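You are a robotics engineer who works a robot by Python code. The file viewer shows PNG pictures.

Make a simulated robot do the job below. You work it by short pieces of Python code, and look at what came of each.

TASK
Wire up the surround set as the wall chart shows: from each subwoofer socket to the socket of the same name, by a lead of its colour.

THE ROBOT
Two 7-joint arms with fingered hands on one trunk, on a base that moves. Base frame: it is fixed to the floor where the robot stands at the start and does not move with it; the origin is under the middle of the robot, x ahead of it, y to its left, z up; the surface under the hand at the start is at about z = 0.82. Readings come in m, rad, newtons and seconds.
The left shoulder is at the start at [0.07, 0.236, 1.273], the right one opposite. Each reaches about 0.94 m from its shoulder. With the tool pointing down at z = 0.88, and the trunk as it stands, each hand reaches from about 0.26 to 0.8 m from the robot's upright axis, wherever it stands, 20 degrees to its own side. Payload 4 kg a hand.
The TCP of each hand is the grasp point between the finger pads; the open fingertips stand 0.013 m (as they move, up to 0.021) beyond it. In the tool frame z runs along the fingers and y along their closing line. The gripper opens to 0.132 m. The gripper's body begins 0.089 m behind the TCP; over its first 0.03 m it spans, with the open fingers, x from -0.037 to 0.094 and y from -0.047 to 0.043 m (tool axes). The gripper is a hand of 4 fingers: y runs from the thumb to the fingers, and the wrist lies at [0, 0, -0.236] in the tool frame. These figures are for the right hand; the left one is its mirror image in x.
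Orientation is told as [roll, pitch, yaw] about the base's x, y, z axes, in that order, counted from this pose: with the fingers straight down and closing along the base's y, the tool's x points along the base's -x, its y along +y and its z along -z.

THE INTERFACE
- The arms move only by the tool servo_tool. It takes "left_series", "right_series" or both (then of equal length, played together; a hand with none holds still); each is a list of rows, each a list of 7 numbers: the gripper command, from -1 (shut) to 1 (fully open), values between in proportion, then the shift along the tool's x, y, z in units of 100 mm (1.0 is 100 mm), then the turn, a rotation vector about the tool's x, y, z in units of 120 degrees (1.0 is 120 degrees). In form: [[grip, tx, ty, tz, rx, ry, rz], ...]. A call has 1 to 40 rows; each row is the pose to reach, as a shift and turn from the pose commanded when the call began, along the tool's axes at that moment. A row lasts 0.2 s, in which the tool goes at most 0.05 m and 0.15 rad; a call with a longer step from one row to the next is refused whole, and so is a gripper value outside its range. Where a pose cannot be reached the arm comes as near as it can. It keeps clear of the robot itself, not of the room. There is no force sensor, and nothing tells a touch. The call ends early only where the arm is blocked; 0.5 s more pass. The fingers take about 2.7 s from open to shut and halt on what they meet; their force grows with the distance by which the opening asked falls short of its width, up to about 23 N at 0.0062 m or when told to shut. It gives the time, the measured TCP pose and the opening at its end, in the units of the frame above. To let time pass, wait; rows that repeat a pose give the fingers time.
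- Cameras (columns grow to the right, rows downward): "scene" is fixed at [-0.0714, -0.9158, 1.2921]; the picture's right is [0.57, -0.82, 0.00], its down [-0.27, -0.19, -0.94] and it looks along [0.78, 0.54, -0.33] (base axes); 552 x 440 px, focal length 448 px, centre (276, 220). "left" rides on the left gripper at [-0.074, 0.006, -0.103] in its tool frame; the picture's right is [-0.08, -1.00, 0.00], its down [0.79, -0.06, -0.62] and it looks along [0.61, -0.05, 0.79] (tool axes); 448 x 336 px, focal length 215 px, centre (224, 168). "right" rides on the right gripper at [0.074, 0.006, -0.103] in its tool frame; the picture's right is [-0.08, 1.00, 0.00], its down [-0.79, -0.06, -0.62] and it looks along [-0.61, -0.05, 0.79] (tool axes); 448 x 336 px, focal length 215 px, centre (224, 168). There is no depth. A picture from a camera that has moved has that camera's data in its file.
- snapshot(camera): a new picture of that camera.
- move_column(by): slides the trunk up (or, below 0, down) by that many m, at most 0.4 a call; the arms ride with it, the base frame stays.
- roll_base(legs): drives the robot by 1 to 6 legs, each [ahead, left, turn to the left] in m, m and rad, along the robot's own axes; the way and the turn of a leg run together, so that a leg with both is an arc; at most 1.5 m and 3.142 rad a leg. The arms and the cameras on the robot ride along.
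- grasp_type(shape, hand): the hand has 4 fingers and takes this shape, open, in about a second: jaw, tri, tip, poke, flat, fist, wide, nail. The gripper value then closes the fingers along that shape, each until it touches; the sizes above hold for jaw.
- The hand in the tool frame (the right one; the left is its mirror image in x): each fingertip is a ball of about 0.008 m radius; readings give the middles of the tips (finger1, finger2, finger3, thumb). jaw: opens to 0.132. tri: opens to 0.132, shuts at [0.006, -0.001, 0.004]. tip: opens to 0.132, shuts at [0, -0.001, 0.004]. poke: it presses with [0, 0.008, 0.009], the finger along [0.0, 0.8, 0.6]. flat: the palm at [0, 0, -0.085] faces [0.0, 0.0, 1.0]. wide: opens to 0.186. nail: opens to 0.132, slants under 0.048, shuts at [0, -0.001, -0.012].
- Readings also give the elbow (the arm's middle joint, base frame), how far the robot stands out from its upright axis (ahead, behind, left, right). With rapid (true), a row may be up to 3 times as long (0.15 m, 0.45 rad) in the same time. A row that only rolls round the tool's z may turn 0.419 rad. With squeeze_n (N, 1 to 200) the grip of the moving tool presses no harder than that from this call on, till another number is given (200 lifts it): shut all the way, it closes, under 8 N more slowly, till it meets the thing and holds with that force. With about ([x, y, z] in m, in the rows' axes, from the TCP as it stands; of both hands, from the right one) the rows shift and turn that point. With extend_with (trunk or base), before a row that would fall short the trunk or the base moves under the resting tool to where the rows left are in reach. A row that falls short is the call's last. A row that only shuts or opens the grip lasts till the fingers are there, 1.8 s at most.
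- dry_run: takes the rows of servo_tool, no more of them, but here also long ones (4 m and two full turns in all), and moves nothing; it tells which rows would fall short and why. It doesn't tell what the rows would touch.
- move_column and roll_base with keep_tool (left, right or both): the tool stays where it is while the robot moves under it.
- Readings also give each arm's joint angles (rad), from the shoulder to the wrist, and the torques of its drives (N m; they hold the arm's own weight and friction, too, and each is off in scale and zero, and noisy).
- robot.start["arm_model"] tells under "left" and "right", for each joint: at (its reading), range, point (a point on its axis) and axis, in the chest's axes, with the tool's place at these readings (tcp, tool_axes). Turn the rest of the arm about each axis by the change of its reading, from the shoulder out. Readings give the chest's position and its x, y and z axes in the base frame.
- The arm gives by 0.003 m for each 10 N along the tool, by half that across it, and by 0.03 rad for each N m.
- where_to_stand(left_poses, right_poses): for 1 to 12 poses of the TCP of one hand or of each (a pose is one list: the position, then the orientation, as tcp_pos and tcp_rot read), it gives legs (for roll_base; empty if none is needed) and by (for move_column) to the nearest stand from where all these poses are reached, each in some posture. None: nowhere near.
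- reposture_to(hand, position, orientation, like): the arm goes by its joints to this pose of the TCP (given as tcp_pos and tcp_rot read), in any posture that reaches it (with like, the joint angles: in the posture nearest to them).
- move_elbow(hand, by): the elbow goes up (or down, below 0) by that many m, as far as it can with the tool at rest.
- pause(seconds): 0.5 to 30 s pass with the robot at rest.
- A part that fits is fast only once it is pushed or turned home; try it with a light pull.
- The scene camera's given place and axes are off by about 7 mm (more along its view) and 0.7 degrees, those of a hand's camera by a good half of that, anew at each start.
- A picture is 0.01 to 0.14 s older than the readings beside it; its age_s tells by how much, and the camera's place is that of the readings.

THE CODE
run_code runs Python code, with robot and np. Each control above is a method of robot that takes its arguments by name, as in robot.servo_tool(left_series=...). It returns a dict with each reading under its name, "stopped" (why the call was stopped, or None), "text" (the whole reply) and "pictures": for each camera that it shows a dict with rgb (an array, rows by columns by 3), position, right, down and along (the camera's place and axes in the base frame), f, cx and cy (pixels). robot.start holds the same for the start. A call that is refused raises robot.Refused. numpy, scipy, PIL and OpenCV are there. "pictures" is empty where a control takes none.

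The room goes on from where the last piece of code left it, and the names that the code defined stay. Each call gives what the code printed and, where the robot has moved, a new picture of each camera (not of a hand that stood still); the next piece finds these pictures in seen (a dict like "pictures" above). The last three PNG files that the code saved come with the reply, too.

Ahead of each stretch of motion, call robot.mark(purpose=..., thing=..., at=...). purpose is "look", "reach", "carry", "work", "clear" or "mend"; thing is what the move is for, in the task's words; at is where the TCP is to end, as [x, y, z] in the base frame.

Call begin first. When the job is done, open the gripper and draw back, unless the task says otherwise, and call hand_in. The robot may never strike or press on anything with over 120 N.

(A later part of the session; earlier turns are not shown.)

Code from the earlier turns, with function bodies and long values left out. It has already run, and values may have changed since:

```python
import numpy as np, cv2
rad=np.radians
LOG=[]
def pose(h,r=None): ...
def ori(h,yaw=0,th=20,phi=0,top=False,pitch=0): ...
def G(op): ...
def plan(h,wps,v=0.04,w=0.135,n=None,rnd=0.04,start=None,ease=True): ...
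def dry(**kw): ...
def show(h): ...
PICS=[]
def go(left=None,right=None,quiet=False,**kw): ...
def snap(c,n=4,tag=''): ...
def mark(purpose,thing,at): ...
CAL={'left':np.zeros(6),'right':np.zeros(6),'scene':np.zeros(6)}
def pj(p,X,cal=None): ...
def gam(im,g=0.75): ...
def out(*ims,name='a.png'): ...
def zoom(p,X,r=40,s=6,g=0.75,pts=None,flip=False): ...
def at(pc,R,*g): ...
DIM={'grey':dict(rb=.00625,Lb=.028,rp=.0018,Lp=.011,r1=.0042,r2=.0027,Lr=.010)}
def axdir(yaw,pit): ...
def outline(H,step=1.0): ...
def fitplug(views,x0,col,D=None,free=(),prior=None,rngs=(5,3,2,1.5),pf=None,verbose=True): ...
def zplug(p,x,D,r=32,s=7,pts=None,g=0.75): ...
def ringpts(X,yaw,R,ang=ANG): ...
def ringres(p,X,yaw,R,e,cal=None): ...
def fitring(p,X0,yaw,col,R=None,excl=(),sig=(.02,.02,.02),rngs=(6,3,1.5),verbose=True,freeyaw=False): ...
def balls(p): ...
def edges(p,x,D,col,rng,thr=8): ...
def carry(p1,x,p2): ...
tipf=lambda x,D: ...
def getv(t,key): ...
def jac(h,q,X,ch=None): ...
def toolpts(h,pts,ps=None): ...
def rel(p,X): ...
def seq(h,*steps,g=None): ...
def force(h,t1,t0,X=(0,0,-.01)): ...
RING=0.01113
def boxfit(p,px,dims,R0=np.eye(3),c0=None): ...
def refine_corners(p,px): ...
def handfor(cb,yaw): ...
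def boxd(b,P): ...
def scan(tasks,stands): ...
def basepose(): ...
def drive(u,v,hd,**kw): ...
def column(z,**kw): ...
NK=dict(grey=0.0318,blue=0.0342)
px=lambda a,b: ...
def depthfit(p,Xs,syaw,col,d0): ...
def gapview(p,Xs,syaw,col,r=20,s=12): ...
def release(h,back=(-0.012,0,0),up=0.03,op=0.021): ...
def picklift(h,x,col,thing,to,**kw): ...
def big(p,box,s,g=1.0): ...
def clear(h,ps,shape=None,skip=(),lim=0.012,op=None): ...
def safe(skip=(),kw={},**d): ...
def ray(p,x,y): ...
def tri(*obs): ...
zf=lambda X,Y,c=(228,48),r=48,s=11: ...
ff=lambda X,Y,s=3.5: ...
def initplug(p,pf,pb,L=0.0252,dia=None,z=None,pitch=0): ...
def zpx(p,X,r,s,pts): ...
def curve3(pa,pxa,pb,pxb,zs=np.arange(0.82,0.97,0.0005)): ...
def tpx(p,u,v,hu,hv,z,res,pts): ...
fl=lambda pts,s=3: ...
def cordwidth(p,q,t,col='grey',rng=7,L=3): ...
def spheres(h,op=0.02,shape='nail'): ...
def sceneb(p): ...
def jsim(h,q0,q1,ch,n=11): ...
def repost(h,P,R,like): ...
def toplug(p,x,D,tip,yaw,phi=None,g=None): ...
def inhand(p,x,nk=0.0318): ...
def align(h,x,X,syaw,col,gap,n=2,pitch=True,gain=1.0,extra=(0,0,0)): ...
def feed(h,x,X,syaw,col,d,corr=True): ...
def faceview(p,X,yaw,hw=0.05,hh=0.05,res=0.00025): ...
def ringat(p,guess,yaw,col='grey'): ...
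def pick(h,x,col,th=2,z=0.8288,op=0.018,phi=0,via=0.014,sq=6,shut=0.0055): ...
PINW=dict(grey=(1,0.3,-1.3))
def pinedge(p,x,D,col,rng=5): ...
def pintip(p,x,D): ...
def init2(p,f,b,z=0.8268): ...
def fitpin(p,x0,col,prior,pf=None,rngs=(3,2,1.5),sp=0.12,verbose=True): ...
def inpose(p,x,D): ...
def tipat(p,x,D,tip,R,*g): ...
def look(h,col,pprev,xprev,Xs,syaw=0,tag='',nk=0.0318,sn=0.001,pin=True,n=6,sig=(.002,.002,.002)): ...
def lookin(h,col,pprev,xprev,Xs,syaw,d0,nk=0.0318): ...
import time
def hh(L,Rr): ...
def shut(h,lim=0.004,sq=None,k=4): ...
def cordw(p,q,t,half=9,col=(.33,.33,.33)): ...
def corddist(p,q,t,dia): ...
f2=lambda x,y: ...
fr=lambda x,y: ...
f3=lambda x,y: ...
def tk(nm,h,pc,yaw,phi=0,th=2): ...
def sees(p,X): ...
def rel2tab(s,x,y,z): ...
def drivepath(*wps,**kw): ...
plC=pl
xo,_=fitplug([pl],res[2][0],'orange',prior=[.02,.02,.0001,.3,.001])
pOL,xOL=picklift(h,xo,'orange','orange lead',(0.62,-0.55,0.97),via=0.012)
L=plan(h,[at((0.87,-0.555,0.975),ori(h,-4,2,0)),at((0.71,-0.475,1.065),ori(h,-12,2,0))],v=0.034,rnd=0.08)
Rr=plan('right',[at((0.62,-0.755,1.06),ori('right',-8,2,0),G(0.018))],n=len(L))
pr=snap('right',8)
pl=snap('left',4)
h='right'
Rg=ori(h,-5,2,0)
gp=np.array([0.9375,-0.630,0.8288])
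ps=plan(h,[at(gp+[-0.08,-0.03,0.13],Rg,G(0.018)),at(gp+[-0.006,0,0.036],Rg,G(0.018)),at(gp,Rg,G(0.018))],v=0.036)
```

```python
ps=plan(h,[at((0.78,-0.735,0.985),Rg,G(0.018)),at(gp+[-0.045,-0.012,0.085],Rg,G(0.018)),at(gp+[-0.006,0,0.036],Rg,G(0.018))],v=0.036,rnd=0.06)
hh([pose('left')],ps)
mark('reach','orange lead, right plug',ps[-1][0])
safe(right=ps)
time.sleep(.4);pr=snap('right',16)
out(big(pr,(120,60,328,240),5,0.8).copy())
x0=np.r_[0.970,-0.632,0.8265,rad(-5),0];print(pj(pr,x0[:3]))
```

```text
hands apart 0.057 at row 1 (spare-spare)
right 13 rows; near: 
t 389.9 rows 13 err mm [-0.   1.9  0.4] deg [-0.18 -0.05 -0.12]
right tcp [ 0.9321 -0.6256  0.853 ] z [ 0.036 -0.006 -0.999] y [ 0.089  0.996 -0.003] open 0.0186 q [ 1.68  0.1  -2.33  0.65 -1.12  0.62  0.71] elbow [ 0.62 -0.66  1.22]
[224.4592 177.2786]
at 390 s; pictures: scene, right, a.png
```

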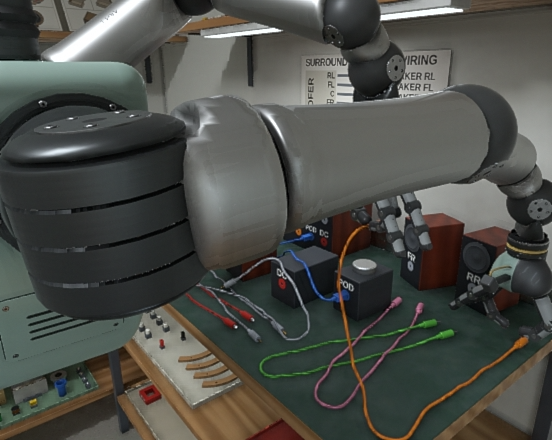

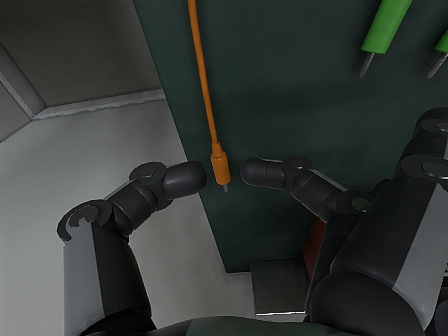

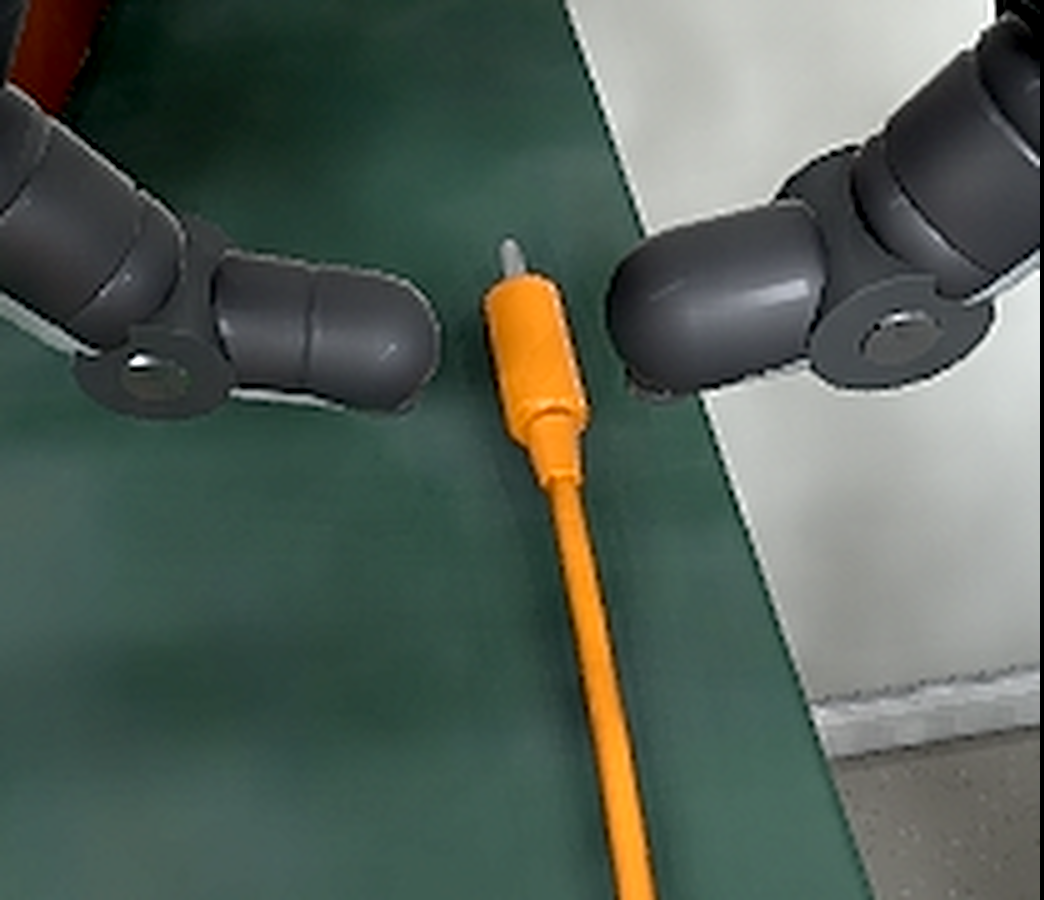

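```python
print(CAL)
x,Dd=fitplug([pr],np.r_[0.970,-0.630,0.8265,rad(2),0],'orange',DIM['orange'],free=('rb','Lb','r1','r2'),prior=[.02,.02,.0001,.3,.001])
x1,_=fitplug([pr],x,'orange',prior=[.02,.02,.01,.3,.001])
e,t,g=pinedge(pr,x,DIM['orange'],'orange');print(g,(e-pintip(pr,x,DIM['orange']))@t)
xg,Dg=fitplug([pr],np.r_[0.8916,-0.5363,0.8265,rad(-14.7),0],'green',DIM['green'],free=('rb',),prior=[.02,.02,.0001,.3,.001])
out(zplug(pr,x,Dd,32,8),zplug(pr,xg,Dg,45,5))
xoR=x
```

```text
{'left': array([0., 0., 0., 0., 0., 0.]), 'right': array([0., 0., 0., 0., 0., 0.]), 'scene': array([0., 0., 0., 0., 0., 0.])}
plug front [ 0.9719 -0.6334  0.8265] yaw,pitch [-0.5 -0. ] sd mm [0.3  0.11 0.1 ] [0.3 0.1] n [82] mad [0.06] {'rb': np.float64(5.84), 'Lb': np.float64(24.29), 'r1': np.float64(4.03), 'r2': np.float64(2.84)}
plug front [ 0.9749 -0.6339  0.8232] yaw,pitch [-0.5  0. ] sd mm [0.85 0.18 0.95] [0.3 0.1] n [83] mad [0.06] {}
22.7755977350021 -0.13606611832709065
plug front [ 0.8934 -0.5401  0.8265] yaw,pitch [-14.4  -0. ] sd mm [0.08 0.09 0.1 ] [0.3 0.1] n [124] mad [0.08] {'rb': np.float64(5.86)}
at 390 s; pictures: a.png
```

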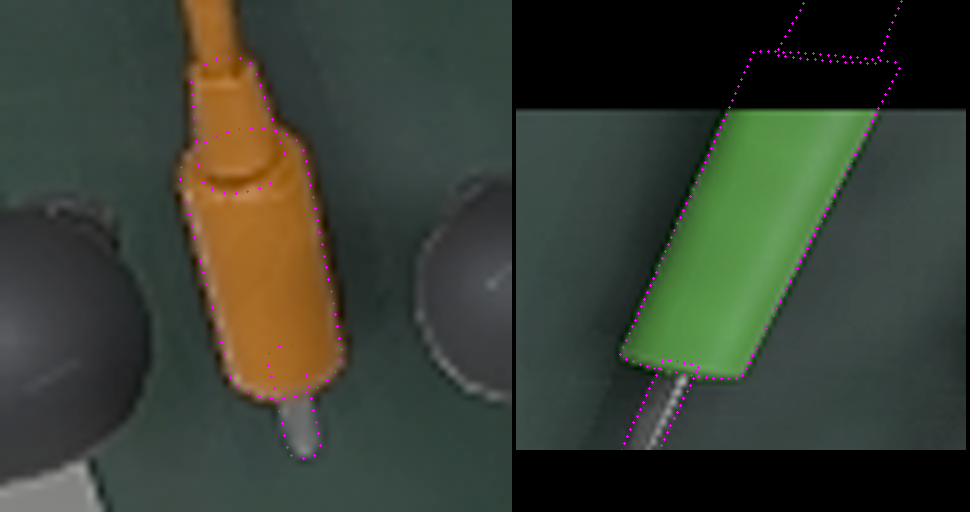

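```python
def ballview(p,s=10):
    c=(224,174);r=42;im=zoom(p,c,r,s,0.6);x0,y0=int(c[0]-r),int(c[1]-r)
    for H in balls(p):
        for q in outline(H,1.5)[0]: cv2.circle(im,(int(round((q[0]-x0+.5)*s-.5)),int(round((q[1]-y0+.5)*s-.5))),1,(255,0,255),-1)
    return im[170:-170]
pR1=[p for p in PICS if p['cam']=='right' and abs(p['t']-386.4)<0.3][-1];pL1=[p for p in PICS if p['cam']=='left' and abs(p['t']-373.3)<0.3][-1]
out(ballview(pR1),ballview(pr));out(ballview(pL1),ballview(plC),name='b.png');print(pr['tips'],pR1['tips'])
```

```text
[[ 0.0233  0.1024 -0.0114]
 [ 0.0005  0.0168 -0.0106]
 [-0.0236  0.1006 -0.01  ]
 [ 0.0002 -0.0189 -0.0127]] [[ 0.0233  0.1024 -0.0114]
 [ 0.0005  0.0168 -0.0106]
 [-0.0236  0.1006 -0.01  ]
 [ 0.0002 -0.0189 -0.0127]]
at 390 s; pictures: a.png, b.png
```

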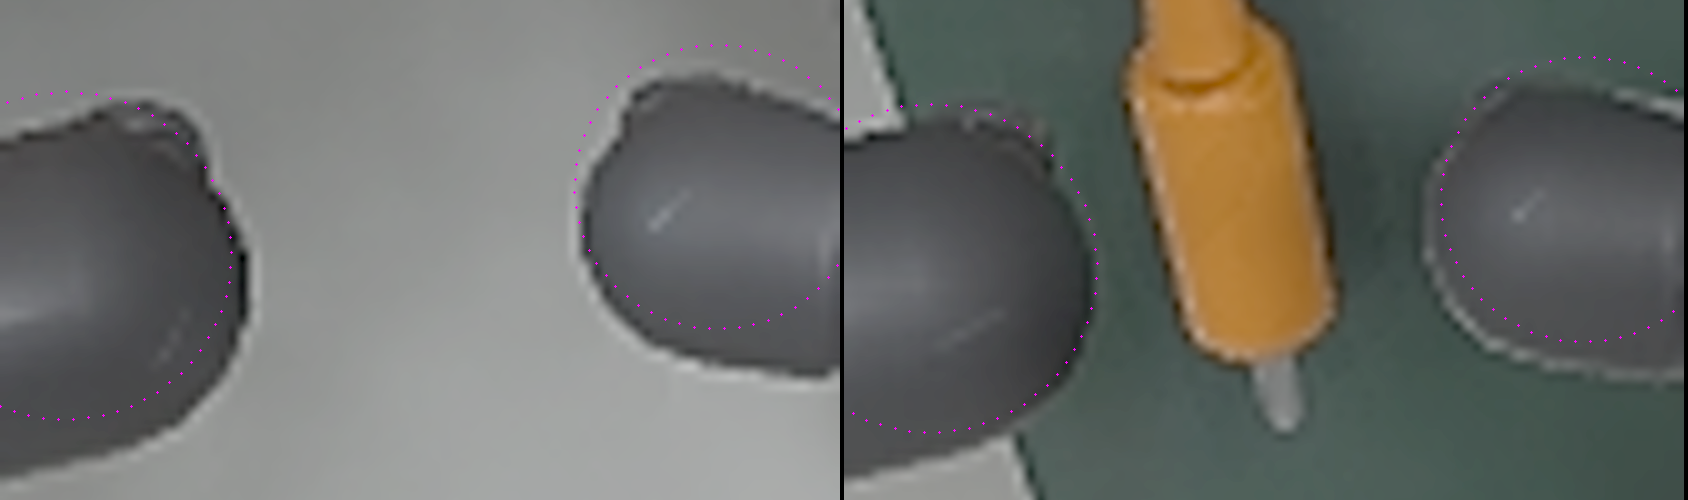

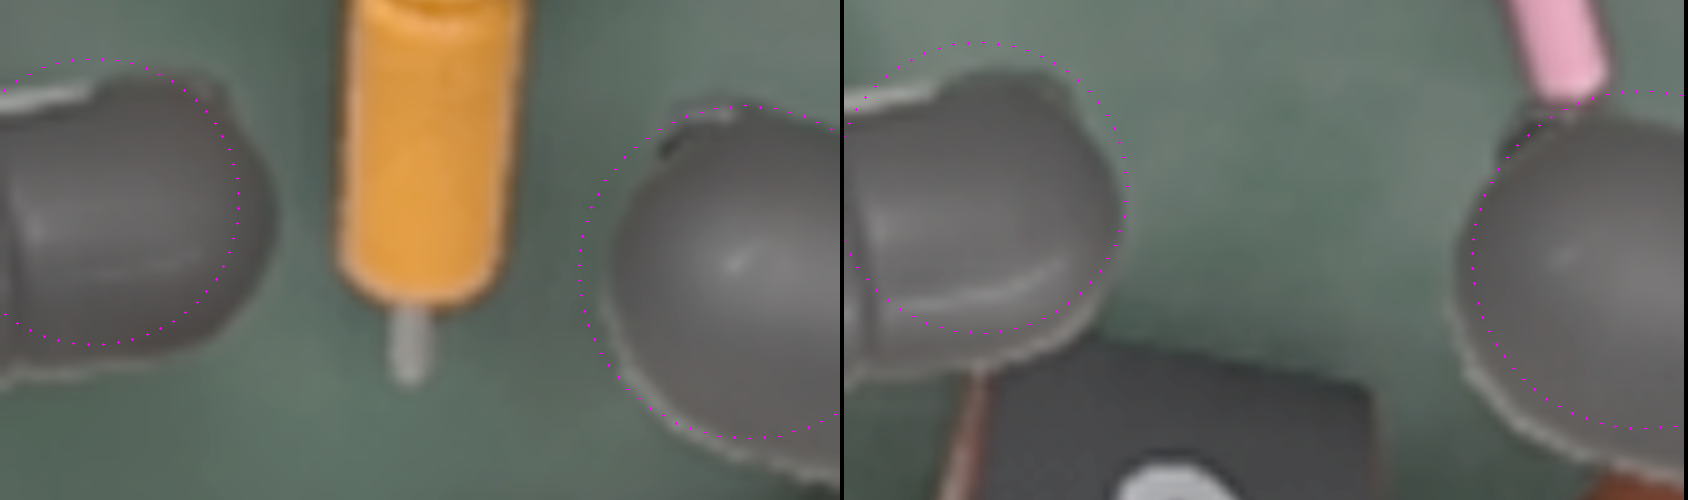

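```python
import copy
DIM0=copy.deepcopy(DIM)
def setcam(h):
    "sizes as this camera draws them"
    global RING
    for c in DIM0:
        DIM[c].update(DIM0[c])
        if h=='right' and 'rb' in DIM[c]:
            b=0.0002 if c=='grey' else 0.00013
            DIM[c]['rb']-=b;DIM[c]['Lb']-=3*b;DIM[c]['r1']-=b/2;DIM[c]['r2']-=b/2
    RING=0.011-(0.00013 if h=='right' else 0)
setcam('right')
xoR,_=fitplug([pr],xoR,'orange',prior=[.02,.02,.0005,.3,.001])
h='right';mark('reach','orange lead, right plug',xoR[:3]+[-0.032,0,-0.01])
pOR,xOR=picklift(h,xoR,'orange','orange lead',(0.66,-0.62,1.15),via=0.012)
print(inhand(pOR,xOR))
```

```text
plug front [ 0.972  -0.6334  0.8264] yaw,pitch [-0.5 -0. ] sd mm [0.45 0.13 0.44] [0.3 0.1] n [83] mad [0.07] {}
right 5 rows; near: bench-spare -2mm@4, bench-tip -0mm@4
closed 0.0084 closed 0.0026 [[0.0229, 0.0976, -0.0072], [0.0001, 0.0069, -0.0111], [-0.023, 0.0965, -0.0064], [0.0004, -0.0129, -0.013]] [ 0.9407 -0.631   0.8293]
plug front [ 0.9748 -0.6318  0.8264] yaw,pitch [ 0.8 -0. ] sd mm [0.63 0.11 0.44] [0.6 0.6] n [60] mad [0.08] {}
plug front [ 0.9735 -0.6353  0.8486] yaw,pitch [0.8 0.5] sd mm [0.87 0.12 0.67] [0.6 2.3] n [58] mad [0.07] {}
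open 0.001 in-hand shift mm [ 0.1  0.  -0.8]
(array([-0.9, -4.8, -8.1]), array([1.5, 1.6]))
at 394 s; pictures: scene, right, a.png
```

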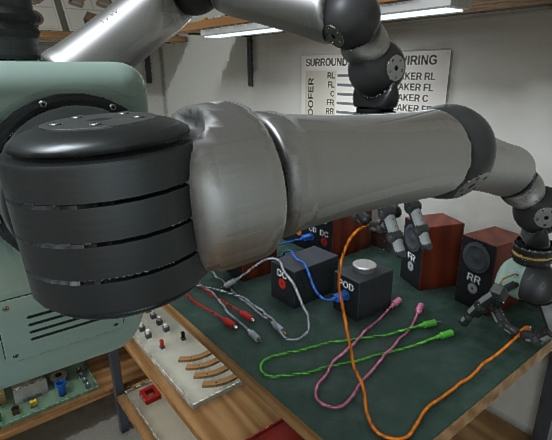

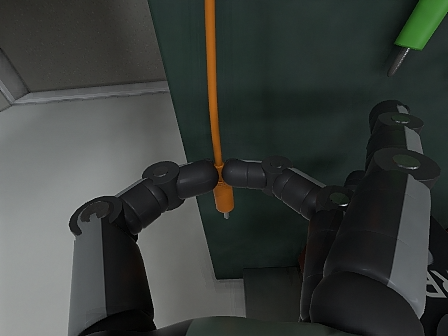

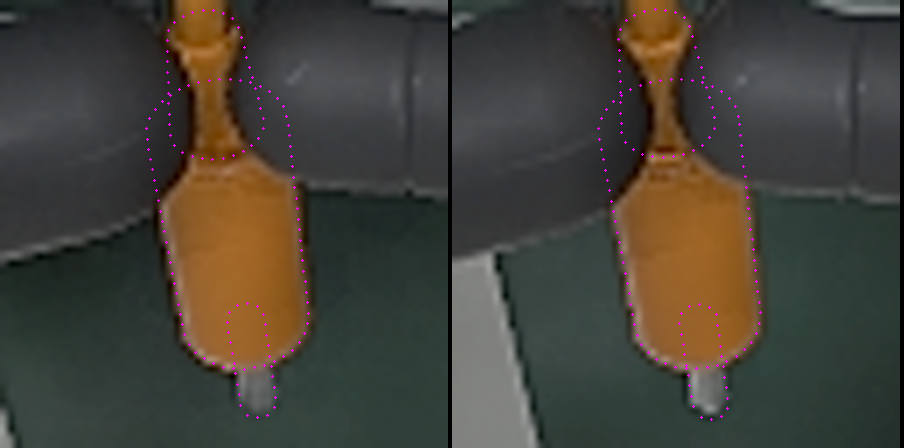

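```python
Sb=basepose()
def carrypose(Sb):
    L=plan('left',[at(rel2tab(Sb,0.45,0.20,1.17),ori('left',Sb[2]+0,2,0))],v=0.03)
    return L
Rr=plan('right',[at((0.88,-0.63,0.96),ori('right',-2,2,0)),at(rel2tab(Sb,0.45,-0.23,1.17),ori('right',Sb[2]-8,2,0))],v=0.036,rnd=0.08)
L=plan('left',[at(rel2tab(Sb,0.46,0.20,1.17),ori('left',Sb[2]+5,2,0))],n=len(Rr))
hh(L,Rr)
mark('carry','orange lead',Rr[-1][0])
safe(left=L,right=Rr,kw=dict(squeeze_n=12))
out(snap('scene',1)['rgb'],snap('left',1)['rgb'],snap('right',1)['rgb'])
```

```text
hands apart 0.121 at row 3 (spare-cam)
left 14 rows; near: 
right 14 rows; near: 
t 398.1 rows 14 err mm [-1.   3.2 -0.6] deg [ 0.11  0.23 -0.1 ]
left tcp [ 0.6892 -0.2114  1.1572] z [ 0.031  0.003 -1.   ] y [ 0.035 -0.999 -0.002] open 0.0001 q [ 2.65  0.58 -2.18  1.95 -1.33  0.78  1.28] elbow [0.47 0.   1.47]
t 398.1 rows 14 err mm [-0.5 -0.   0.2] deg [-0.08  0.48  0.32]
right tcp [ 0.6584 -0.6388  1.158 ] z [ 0.026 -0.008 -1.   ] y [ 0.183  0.983 -0.003] open 0.0003 q [ 2.69  0.65 -2.22  1.98 -1.36  0.78  1.27] elbow [ 0.41 -0.82  1.47]
at 399 s; pictures: scene, right, left, a.png
```

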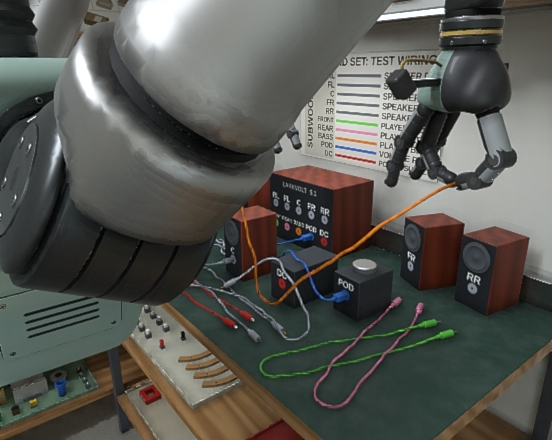

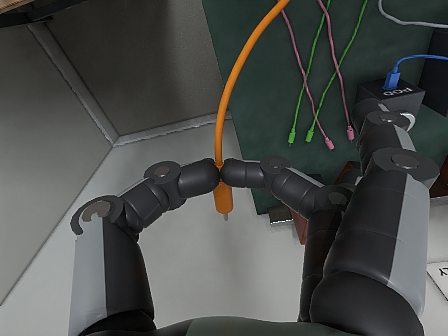

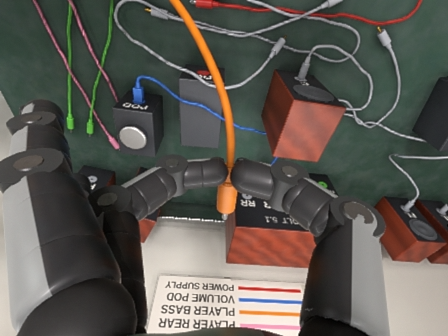

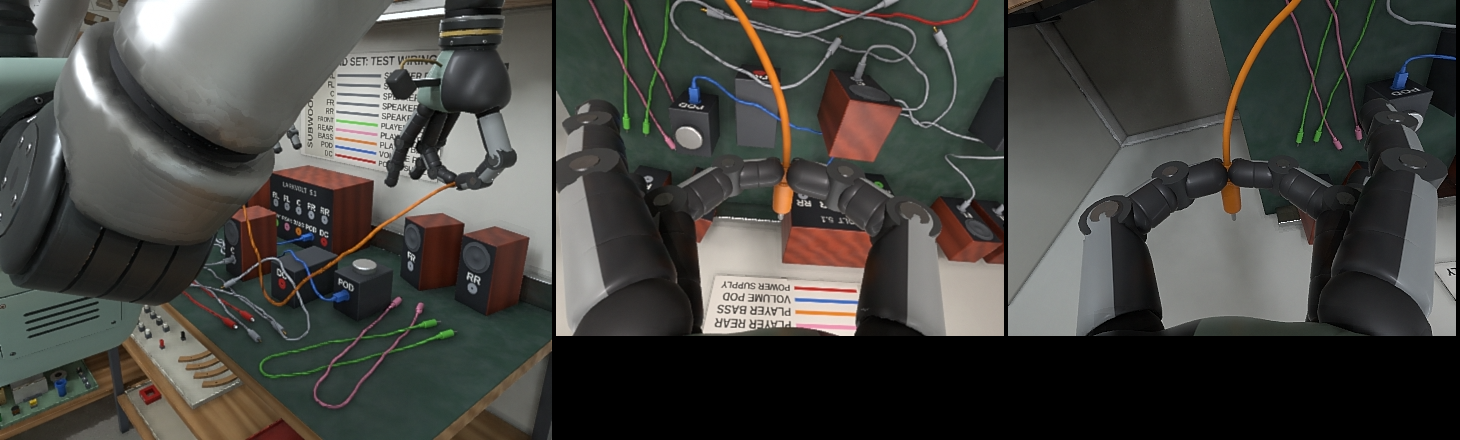

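```python
tasks=[tk('bass','right',(0.936,-0.028,0.868),0,11),tk('front','right',(0.936,0.073,0.868),0,11),tk('pB','left',(0.652,0.244,0.863),10,10),tk('pF','left',(0.634,0.324,0.863),10,12),tk('stopB','right',(0.83,0.27,0.85),10,0),tk('stopF','right',(0.81,0.35,0.85),10,0),tk('wait','left',(0.62,0.40,1.06),10,0)]
scan(tasks,[(0.222,v,hd,1.21) for v in(0.12,0.17) for hd in(14,20,26)])
```

```text
bass  front     pB     pF  stopB  stopF   wait
 0.22  0.12   14  1.21      0.11   0.09   0.35   0.34   0.22   0.02   0.19
 0.22  0.12   20  1.21      0.11   0.11   0.37   0.36   0.24   0.21   0.23
 0.22  0.12   26  1.21      0.10   0.11   0.37   0.37   0.25   0.23   0.27
 0.22  0.17   14  1.21      0.12   0.11   0.36   0.35   0.25   0.22   0.23
 0.22  0.17   20  1.21      0.11   0.12   0.37   0.37   0.25   0.24   0.27
 0.22  0.17   26  1.21      0.09   0.11   0.37   0.38   0.25   0.25   0.30
at 399 s; pictures: none, as the robot has not moved
```

```python
mark('carry','orange lead',rel2tab((0.218,0.16,18),0.45,-0.23,1.16))
drivepath((0.205,-0.11,7),(0.219,0.16,18))
show('left');show('right')
out(snap('scene',1)['rgb'],snap('left',1)['rgb'][::-1,::-1],snap('right',1)['rgb'][::-1,::-1])
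```

```text
base [ 0.217  0.159 17.917] None t 403.8
left tcp [0.5924 0.4905 1.1584] z [ 0.033  0.012 -0.999] y [ 0.389 -0.921  0.002] open 0.0001 q [ 2.64  0.59 -2.17  1.96 -1.33  0.78  1.28] elbow [0.31 0.62 1.47]
right tcp [0.7161 0.0818 1.1575] z [ 0.036  0.005 -0.999] y [-0.18   0.984 -0.001] open 0.0003 q [ 2.69  0.65 -2.22  1.99 -1.36  0.77  1.27] elbow [ 0.55 -0.18  1.47]
at 405 s; pictures: scene, right, left, a.png
```

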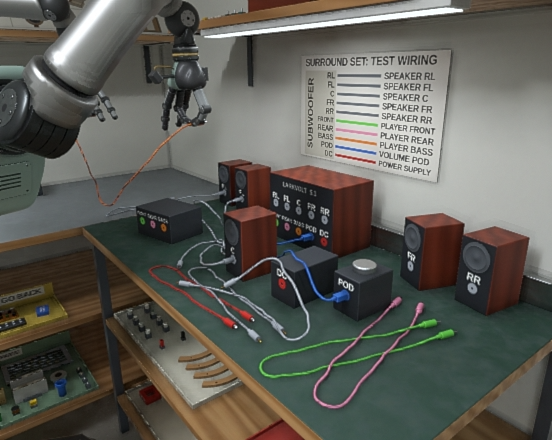

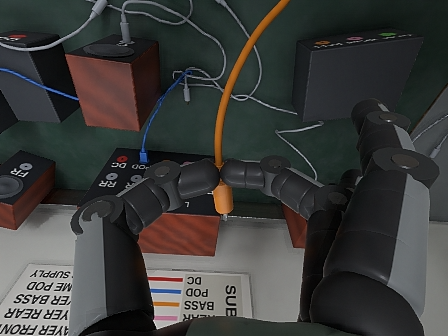

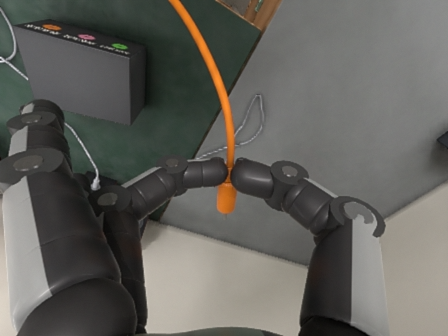

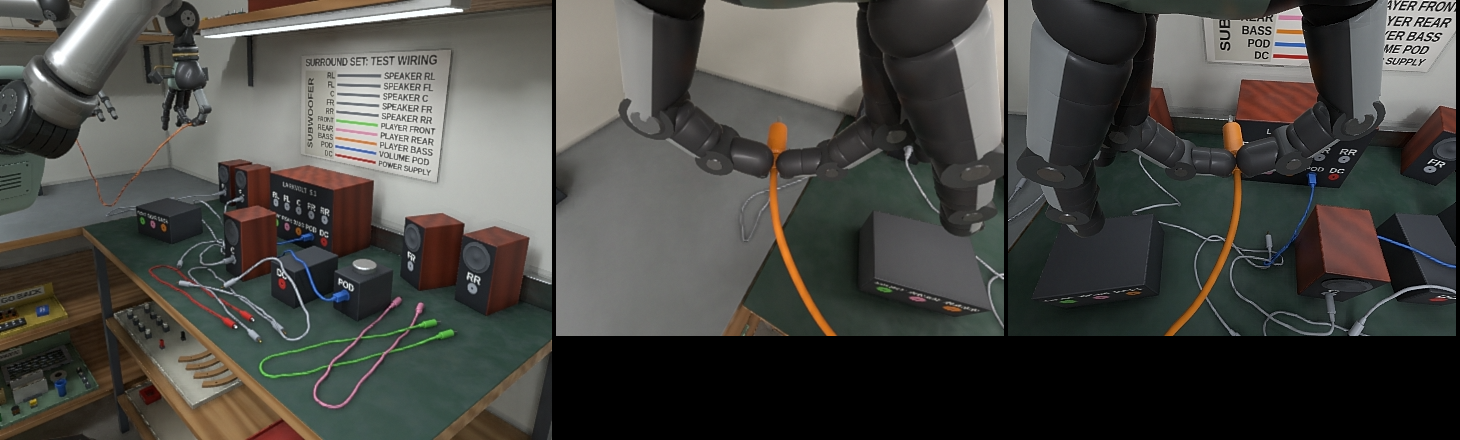

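```python
def refit(h,col,pprev,xprev,n=2):
    setcam(h);p=snap(h,n);xc=carry(pprev,xprev,p);nk=NK[col];neck=xc[:3]-axdir(*xc[3:5])*nk
    x,_=fitplug([p],xc,col,prior=[.006,.006,.006,.15,.1],pf=lambda x:(x[:3]-axdir(*x[3:5])*nk-neck)/0.0008,rngs=(5,3,2,1.5));print('in hand',*inhand(p,x));return p,x
h='right';pOR,xOR=refit(h,'orange',pOR,xOR)
XB=np.array([0.963,-0.028,0.865]);Dd=DIM['orange']
Pt=toplug(pOR,xOR,Dd,XB+[-0.015,0,0],0,11)
Rr=plan(h,[(np.array([0.825,0.045,1.01]),ori(h,3,2,5)),(Pt[0]+[-0.012,0.012,0.045],Pt[1]),Pt],v=0.03,rnd=0.04)
L=plan('left',[at((0.635,0.385,1.055),ori('left',25,2,0))],n=len(Rr))
print([round(float(np.linalg.norm(a[0]-b[0])),2) for a,b in zip(L,Rr)])
mark('carry','orange lead, plug to the subwoofer BASS socket',Pt[0])
safe(left=L,right=Rr)
pR,xR,XR=look(h,'orange',pOR,xOR,XB,0,sig=(.004,.004,.004))
out(zplug(pR,xR,Dd,40,8,pts=ringpts(XR,0,RING)),cv2.resize(gam(pR['rgb'])[::-1,::-1],None,fx=1.9,fy=1.9))
```

```text
plug front [0.7497 0.0846 1.1663] yaw,pitch [11.  2.] sd mm [0.7  0.13 0.62] [0.7 1.9] n [59] mad [0.11] {}
in hand [-2.  -3.7 -7.7] [0.7 0.1]
[0.43, 0.43, 0.43, 0.44, 0.44, 0.45, 0.46, 0.47, 0.48, 0.49, 0.5, 0.51, 0.52, 0.52]
left 14 rows; near: 
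right 14 rows; near: bench-spare 9mm@13
t 408.6 rows 14 err mm [ 0.4 -2.  -0.6] deg [-0.16 -0.21  0.05]
left tcp [0.6369 0.3809 1.0422] z [ 0.035  0.012 -0.999] y [ 0.423 -0.906  0.004] open 0.0001 q [ 2.34  0.37 -2.06  1.99 -1.12  0.53  1.7 ] elbow [0.42 0.57 1.43]
t 408.6 rows 14 err mm [ 0.9 -0.8 -0.3] deg [0.11 0.07 0.18]
right tcp [ 0.9012 -0.0266  0.8565] z [ 0.    -0.189 -0.982] y [ 0.009  0.982 -0.189] open 0.0003 q [ 1.88  0.62 -2.33  1.35 -1.22  0.26  1.  ] elbow [ 0.69 -0.13  1.28]
plug front [ 0.9354 -0.0299  0.8608] yaw,pitch [-1.3 -9.7] sd mm [0.86 0.22 0.58] [1.1 1.3] n [45] mad [0.28] {}
ring [ 0.965  -0.0301  0.8653] yaw -0.0 sd mm [0.5  0.11 0.33] n 72 mad 0.06
tip-socket mm (along,left,up) [-15.8  -0.1  -6.8] yaw err -1.3 in hand [-2.9 -4.4 -9. ] [1.1 9.8]
at 409 s; pictures: scene, right, left, a.png
```

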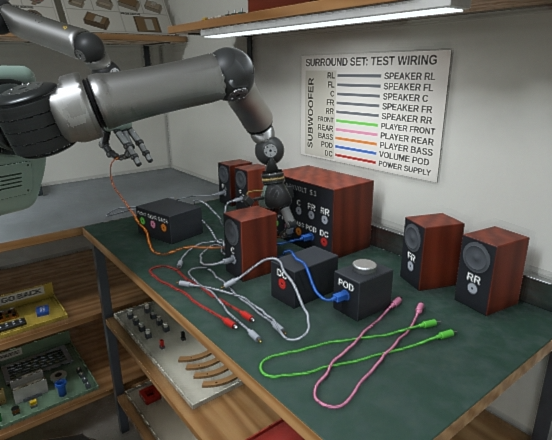

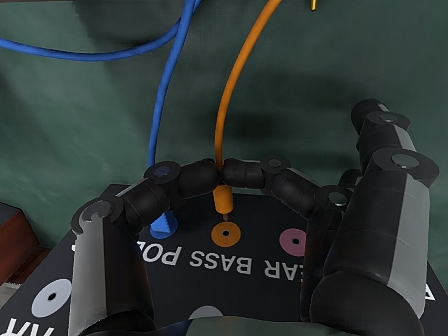

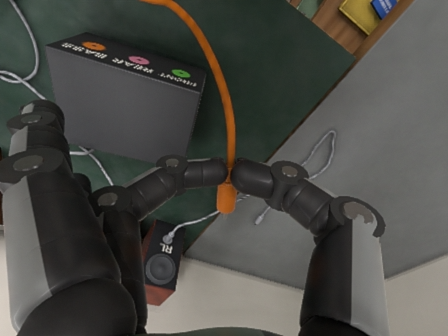

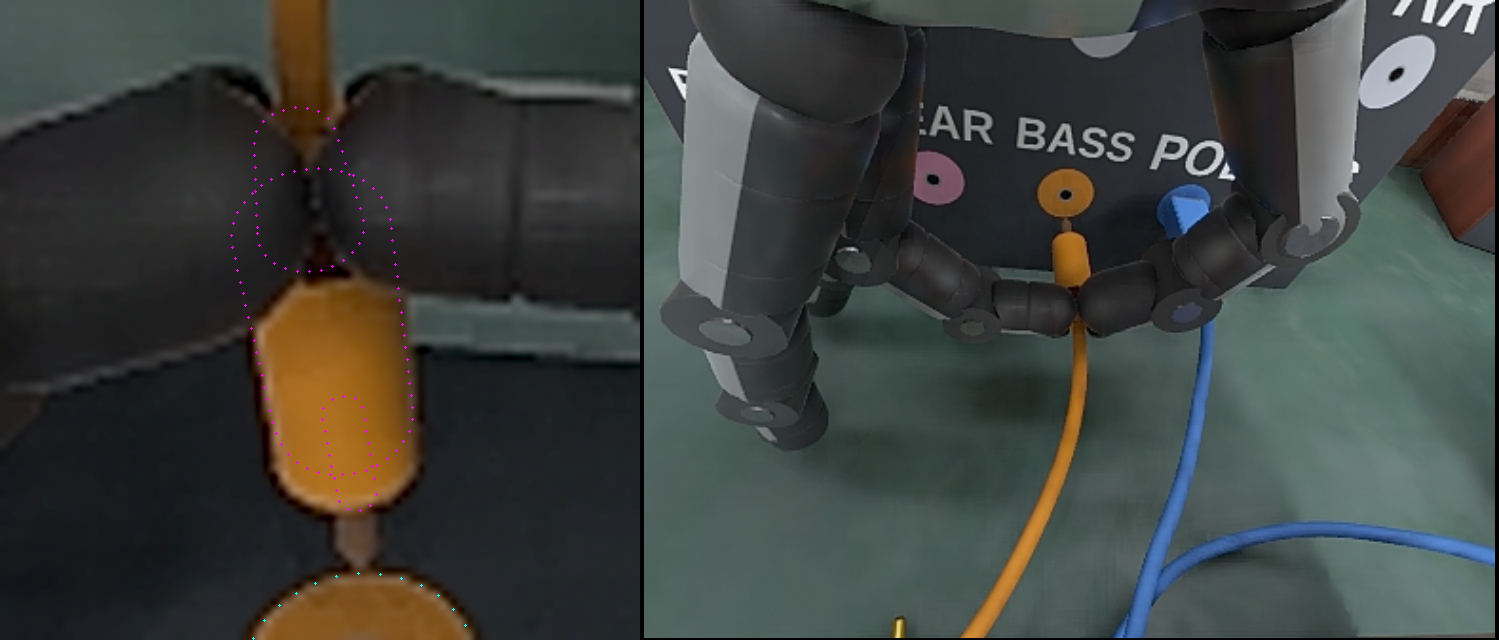

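```python
PINW['orange']=(-0.15,0,1.5)
def fitpin(p,x0,col,prior,pf=None,rngs=(3,2,1.5),sp=0.15,verbose=True,pinrng=3):
    D=DIM[col];x,_=fitplug([p],x0,col,prior=prior,pf=pf,rngs=rngs,verbose=False);xb=x
    for k in range(2):
        e,t,g=pinedge(p,x,D,col,rng=pinrng)
        f=(lambda z:np.r_[(e-pintip(p,z,D))@t/sp,pf(z) if pf else []]) if g>8 else pf
        x,_=fitplug([p],x,col,prior=prior,pf=f,rngs=(1.5,),verbose=verbose and k==1)
    if verbose: print('  body only: pitch %.1f z %.4f; pin edge strength %.0f'%(np.degrees(xb[4]),xb[2],g))
    return x
pR,xR,XR=look(h,'orange',pOR,xOR,XB,0,sig=(.004,.004,.004),n=12)
out(zplug(pR,xR,Dd,36,11,pts=ringpts(XR,0,RING),g=0.6))
```

```text
plug front [ 0.9361 -0.029   0.8644] yaw,pitch [-0.4 -1.4] sd mm [0.71 0.19 0.53] [0.8 0.7] n [58] mad [0.13] {}
  body only: pitch -1.1 z 0.8645; pin edge strength 15
ring [ 0.9649 -0.0301  0.8654] yaw -0.0 sd mm [0.51 0.12 0.34] n 67 mad 0.06
tip-socket mm (along,left,up) [-14.8   1.   -1.3] yaw err -0.4 in hand [-3.2 -3.8 -8.1] [0.4 1.4]
at 409 s; pictures: a.png
```

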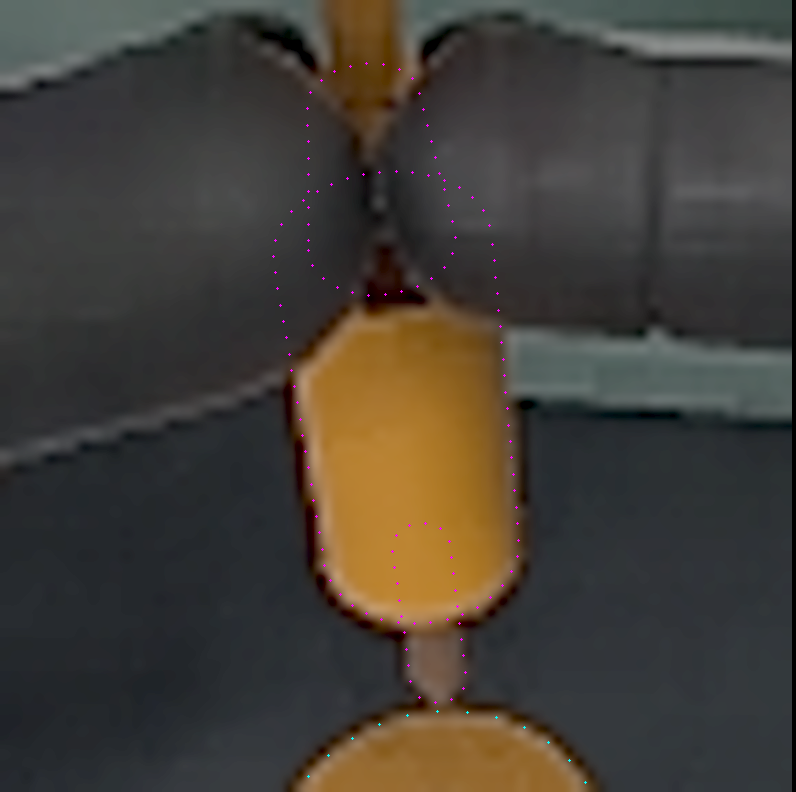

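```python
mark('work','orange plug into the subwoofer BASS socket',pose(h)[0]+[0.029,0,0])
align(h,xR,XR,0,'orange',0.003,n=3);T0=LOG[-1]
pR,xR,XR=look(h,'orange',pR,xR,XR,0,n=10)
out(zplug(pR,xR,Dd,36,11,pts=ringpts(XR,0,RING),g=0.6))
```

```text
align mm [11.8 -1.   1.3] deg [ 0.  -1.4  0.4]
plug front [ 0.9472 -0.0297  0.8664] yaw,pitch [-0.4  1.8] sd mm [0.72 0.2  0.51] [0.7 0.7] n [57] mad [0.14] {}
  body only: pitch -0.8 z 0.8658; pin edge strength 21
ring [ 0.9648 -0.0307  0.8657] yaw -0.0 sd mm [0.5  0.12 0.34] n 58 mad 0.05
tip-socket mm (along,left,up) [-3.6  0.9  1.2] yaw err -0.4 in hand [-3.4 -3.  -7.3] [-0.  -0.5]
at 410 s; pictures: scene, right, a.png
```

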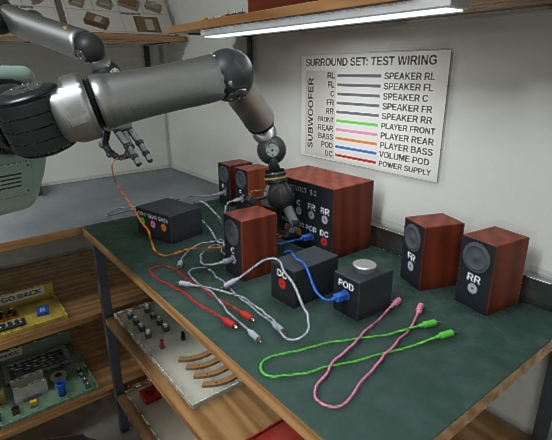

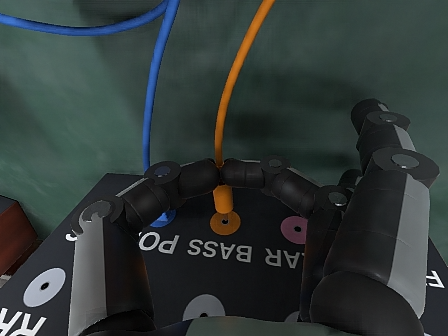

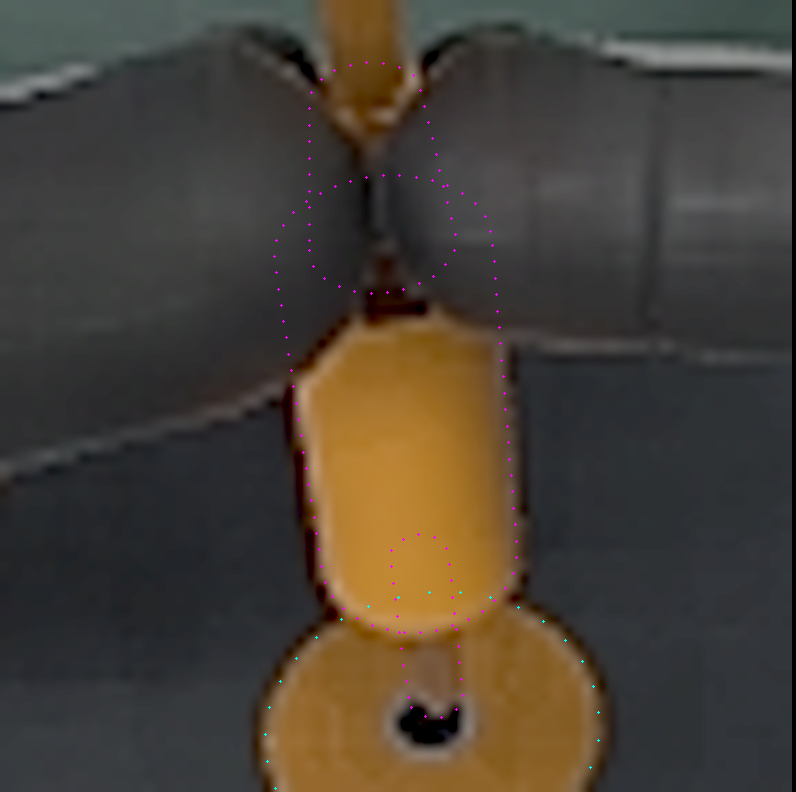

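```python
e=np.array([0,-0.0007,-0.0006])
go(right=seq(h,e+[0.001,0,0],e+[0.005,0,0],e+[0.009,0,0]),quiet=True)
pR,xR,XR=lookin(h,'orange',pR,xR,XR,0,0.005)
out(zplug(pR,xR,Dd,30,12,pts=ringpts(XR,0,RING),g=0.6))
```

```text
depth 4.0 yaw err 1.0 pitch 1.2 in hand [-1.4 -3.3 -8.5] [ 1.6 -0.3] socket [ 0.9632 -0.0306  0.8656] moved [-1.6  0.2 -0.1] open 0.0003
force on hand [-3.7 -0.1  0.6] resid [ 0.1  0.6  0.2  0.2 -0.1 -0.2 -1.4]
at 411 s; pictures: scene, right, a.png
```

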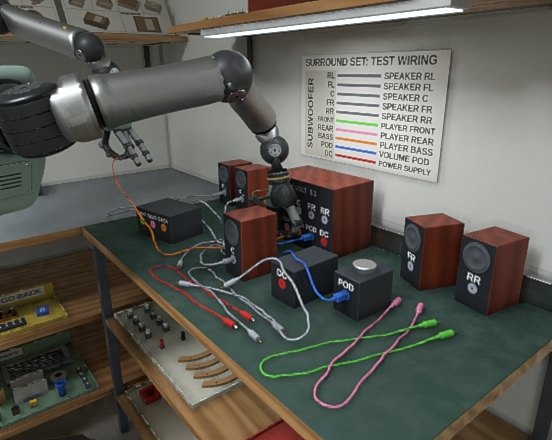

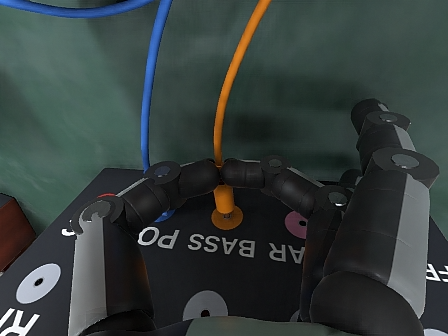

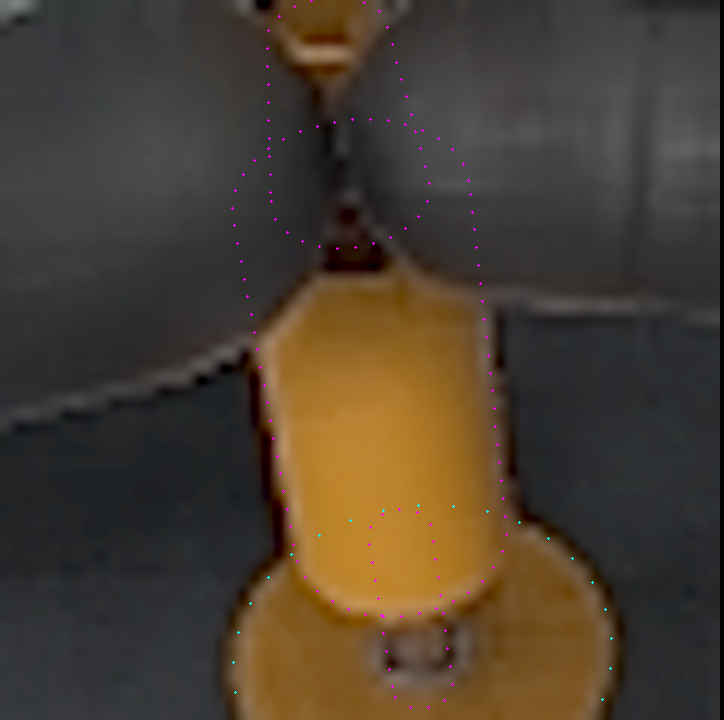

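```python
go(right=seq(h,[0.003,0,0],[0.006,0,0],[0.008,0,0]),quiet=True)
pR,xR,XR=lookin(h,'orange',pR,xR,XR,0,0.010)
out(zplug(pR,xR,Dd,30,12,pts=ringpts(XR,0,RING),g=0.6))
```

```text
depth 9.0 yaw err 1.5 pitch 2.0 in hand [-1.1 -4.3 -6.5] [ 1.9 -1.2] socket [ 0.9636 -0.0312  0.8648] moved [ 0.4 -0.6 -0.8] open 0.0003
force on hand [-10.8  -0.2   0.9] resid [ 0.6  2.1  0.3  1.4  0.2 -0.3 -0.9]
at 412 s; pictures: scene, right, a.png
```

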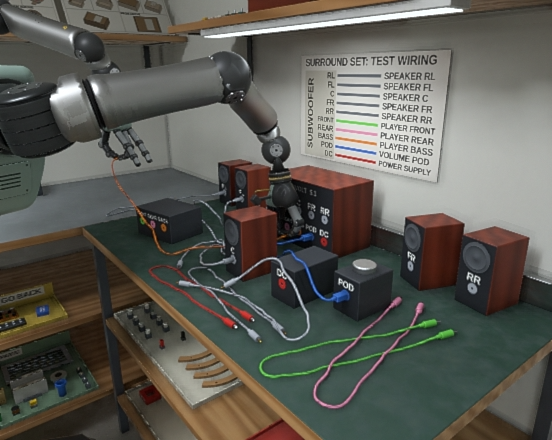

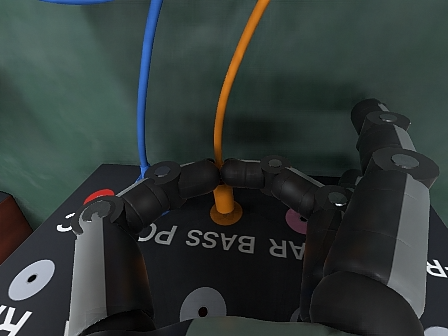

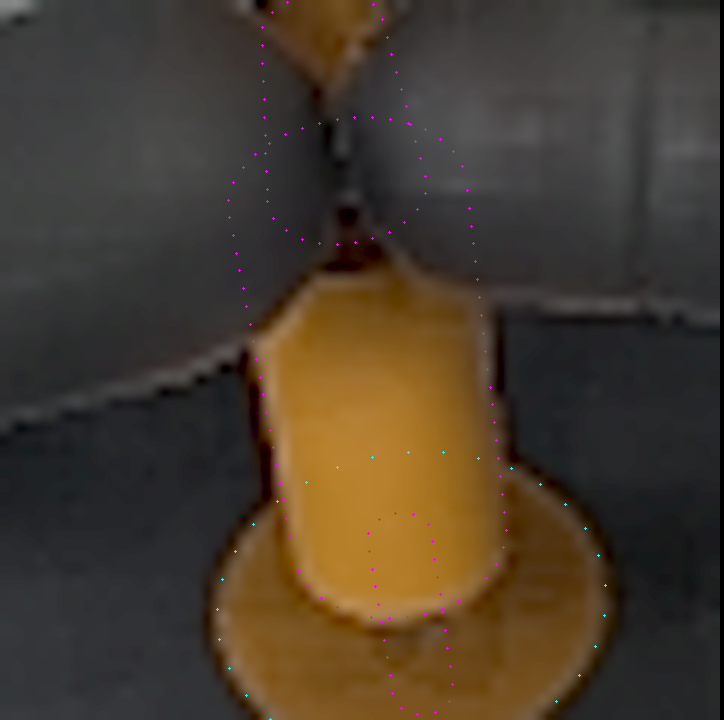

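```python
go(right=seq(h,[0.0025,0.0003,0.0002],[0.005,0.0005,0.0004]),quiet=True)
pR,xR,XR=lookin(h,'orange',pR,xR,XR,0,0.013)
out(zplug(pR,xR,Dd,30,12,pts=ringpts(XR,0,RING),g=0.6),gapview(pR,XR,0,'orange',24,14))
```

```text
depth 12.4 yaw err 0.5 pitch 3.2 in hand [-1.2 -1.2 -6. ] [ 0.8 -1. ] socket [ 0.9638 -0.03    0.8644] moved [ 0.2  1.2 -0.4] open 0.0003
force on hand [-15.8  -1.4  -0. ] resid [ 1.1  1.7 -0.9 -0.2  0.5  0.8 -1.1]
at 413 s; pictures: scene, right, a.png
```

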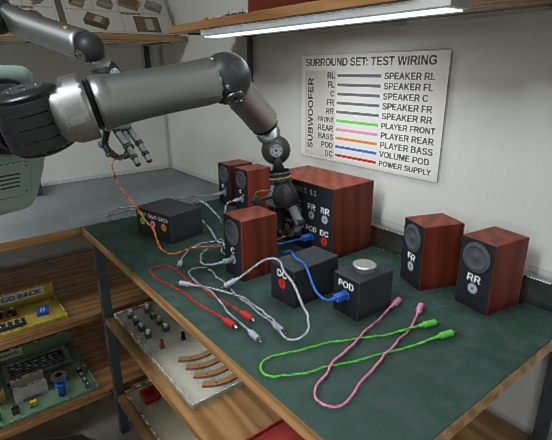

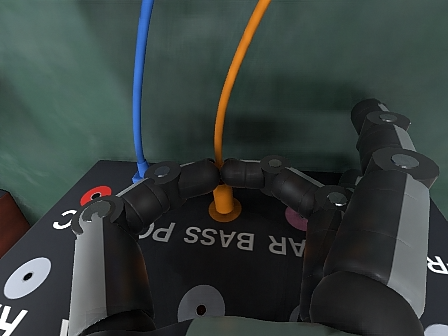

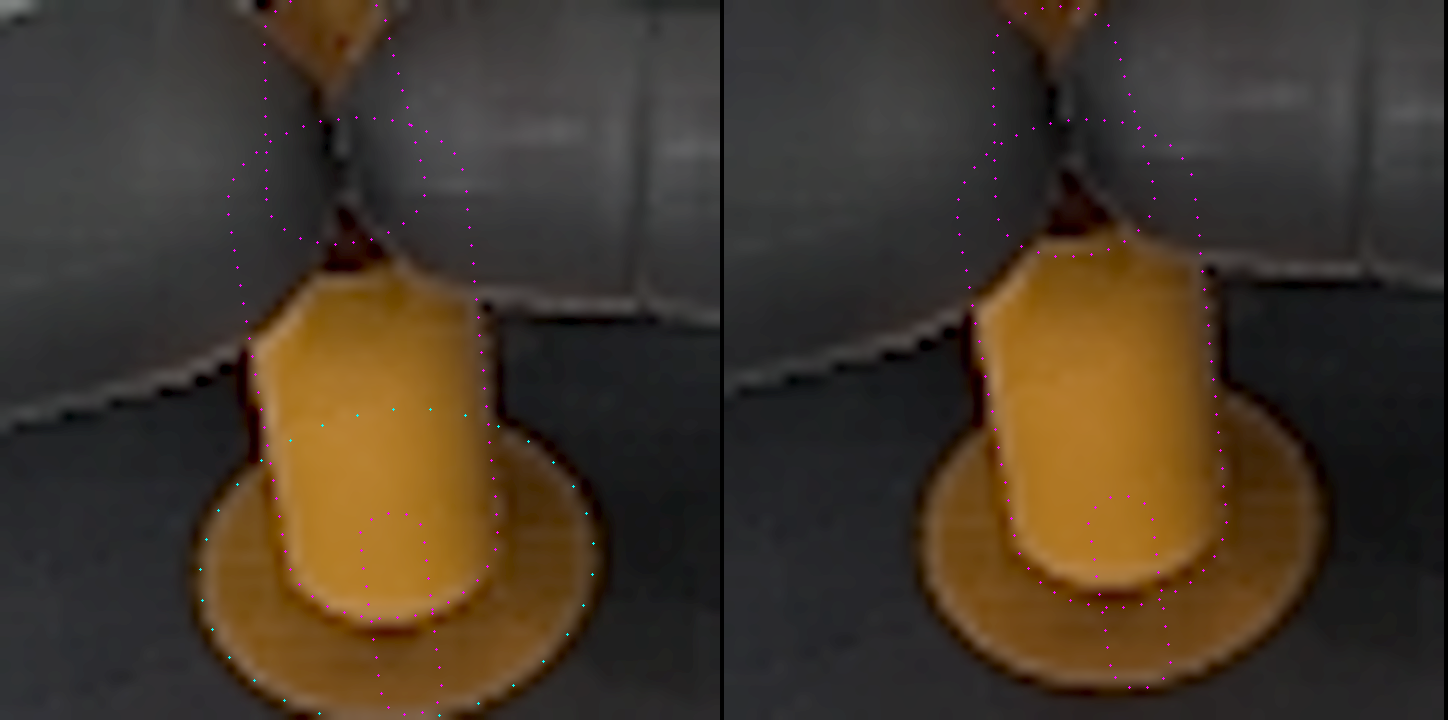

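```python
go(right=seq(h,[0.001,0,0.0002],[0.0022,0,0.0004]),quiet=True)
pR,xR,XR=lookin(h,'orange',pR,xR,XR,0,0.0135)
out(zplug(pR,xR,Dd,30,12,pts=ringpts(XR,0,RING),g=0.6),gapview(pR,XR,0,'orange',24,14))
```

```text
depth 13.5 yaw err 0.4 pitch 3.5 in hand [-3.1 -4.5 -7. ] [ 0.6 -0.9] socket [ 0.965  -0.0306  0.8652] moved [ 1.1 -0.7  0.8] open 0.0003
force on hand [-16.6  -2.3  -2. ] resid [ 0.6  1.  -0.9 -1.8  0.5  1.5 -0.3]
at 414 s; pictures: scene, a.png
```

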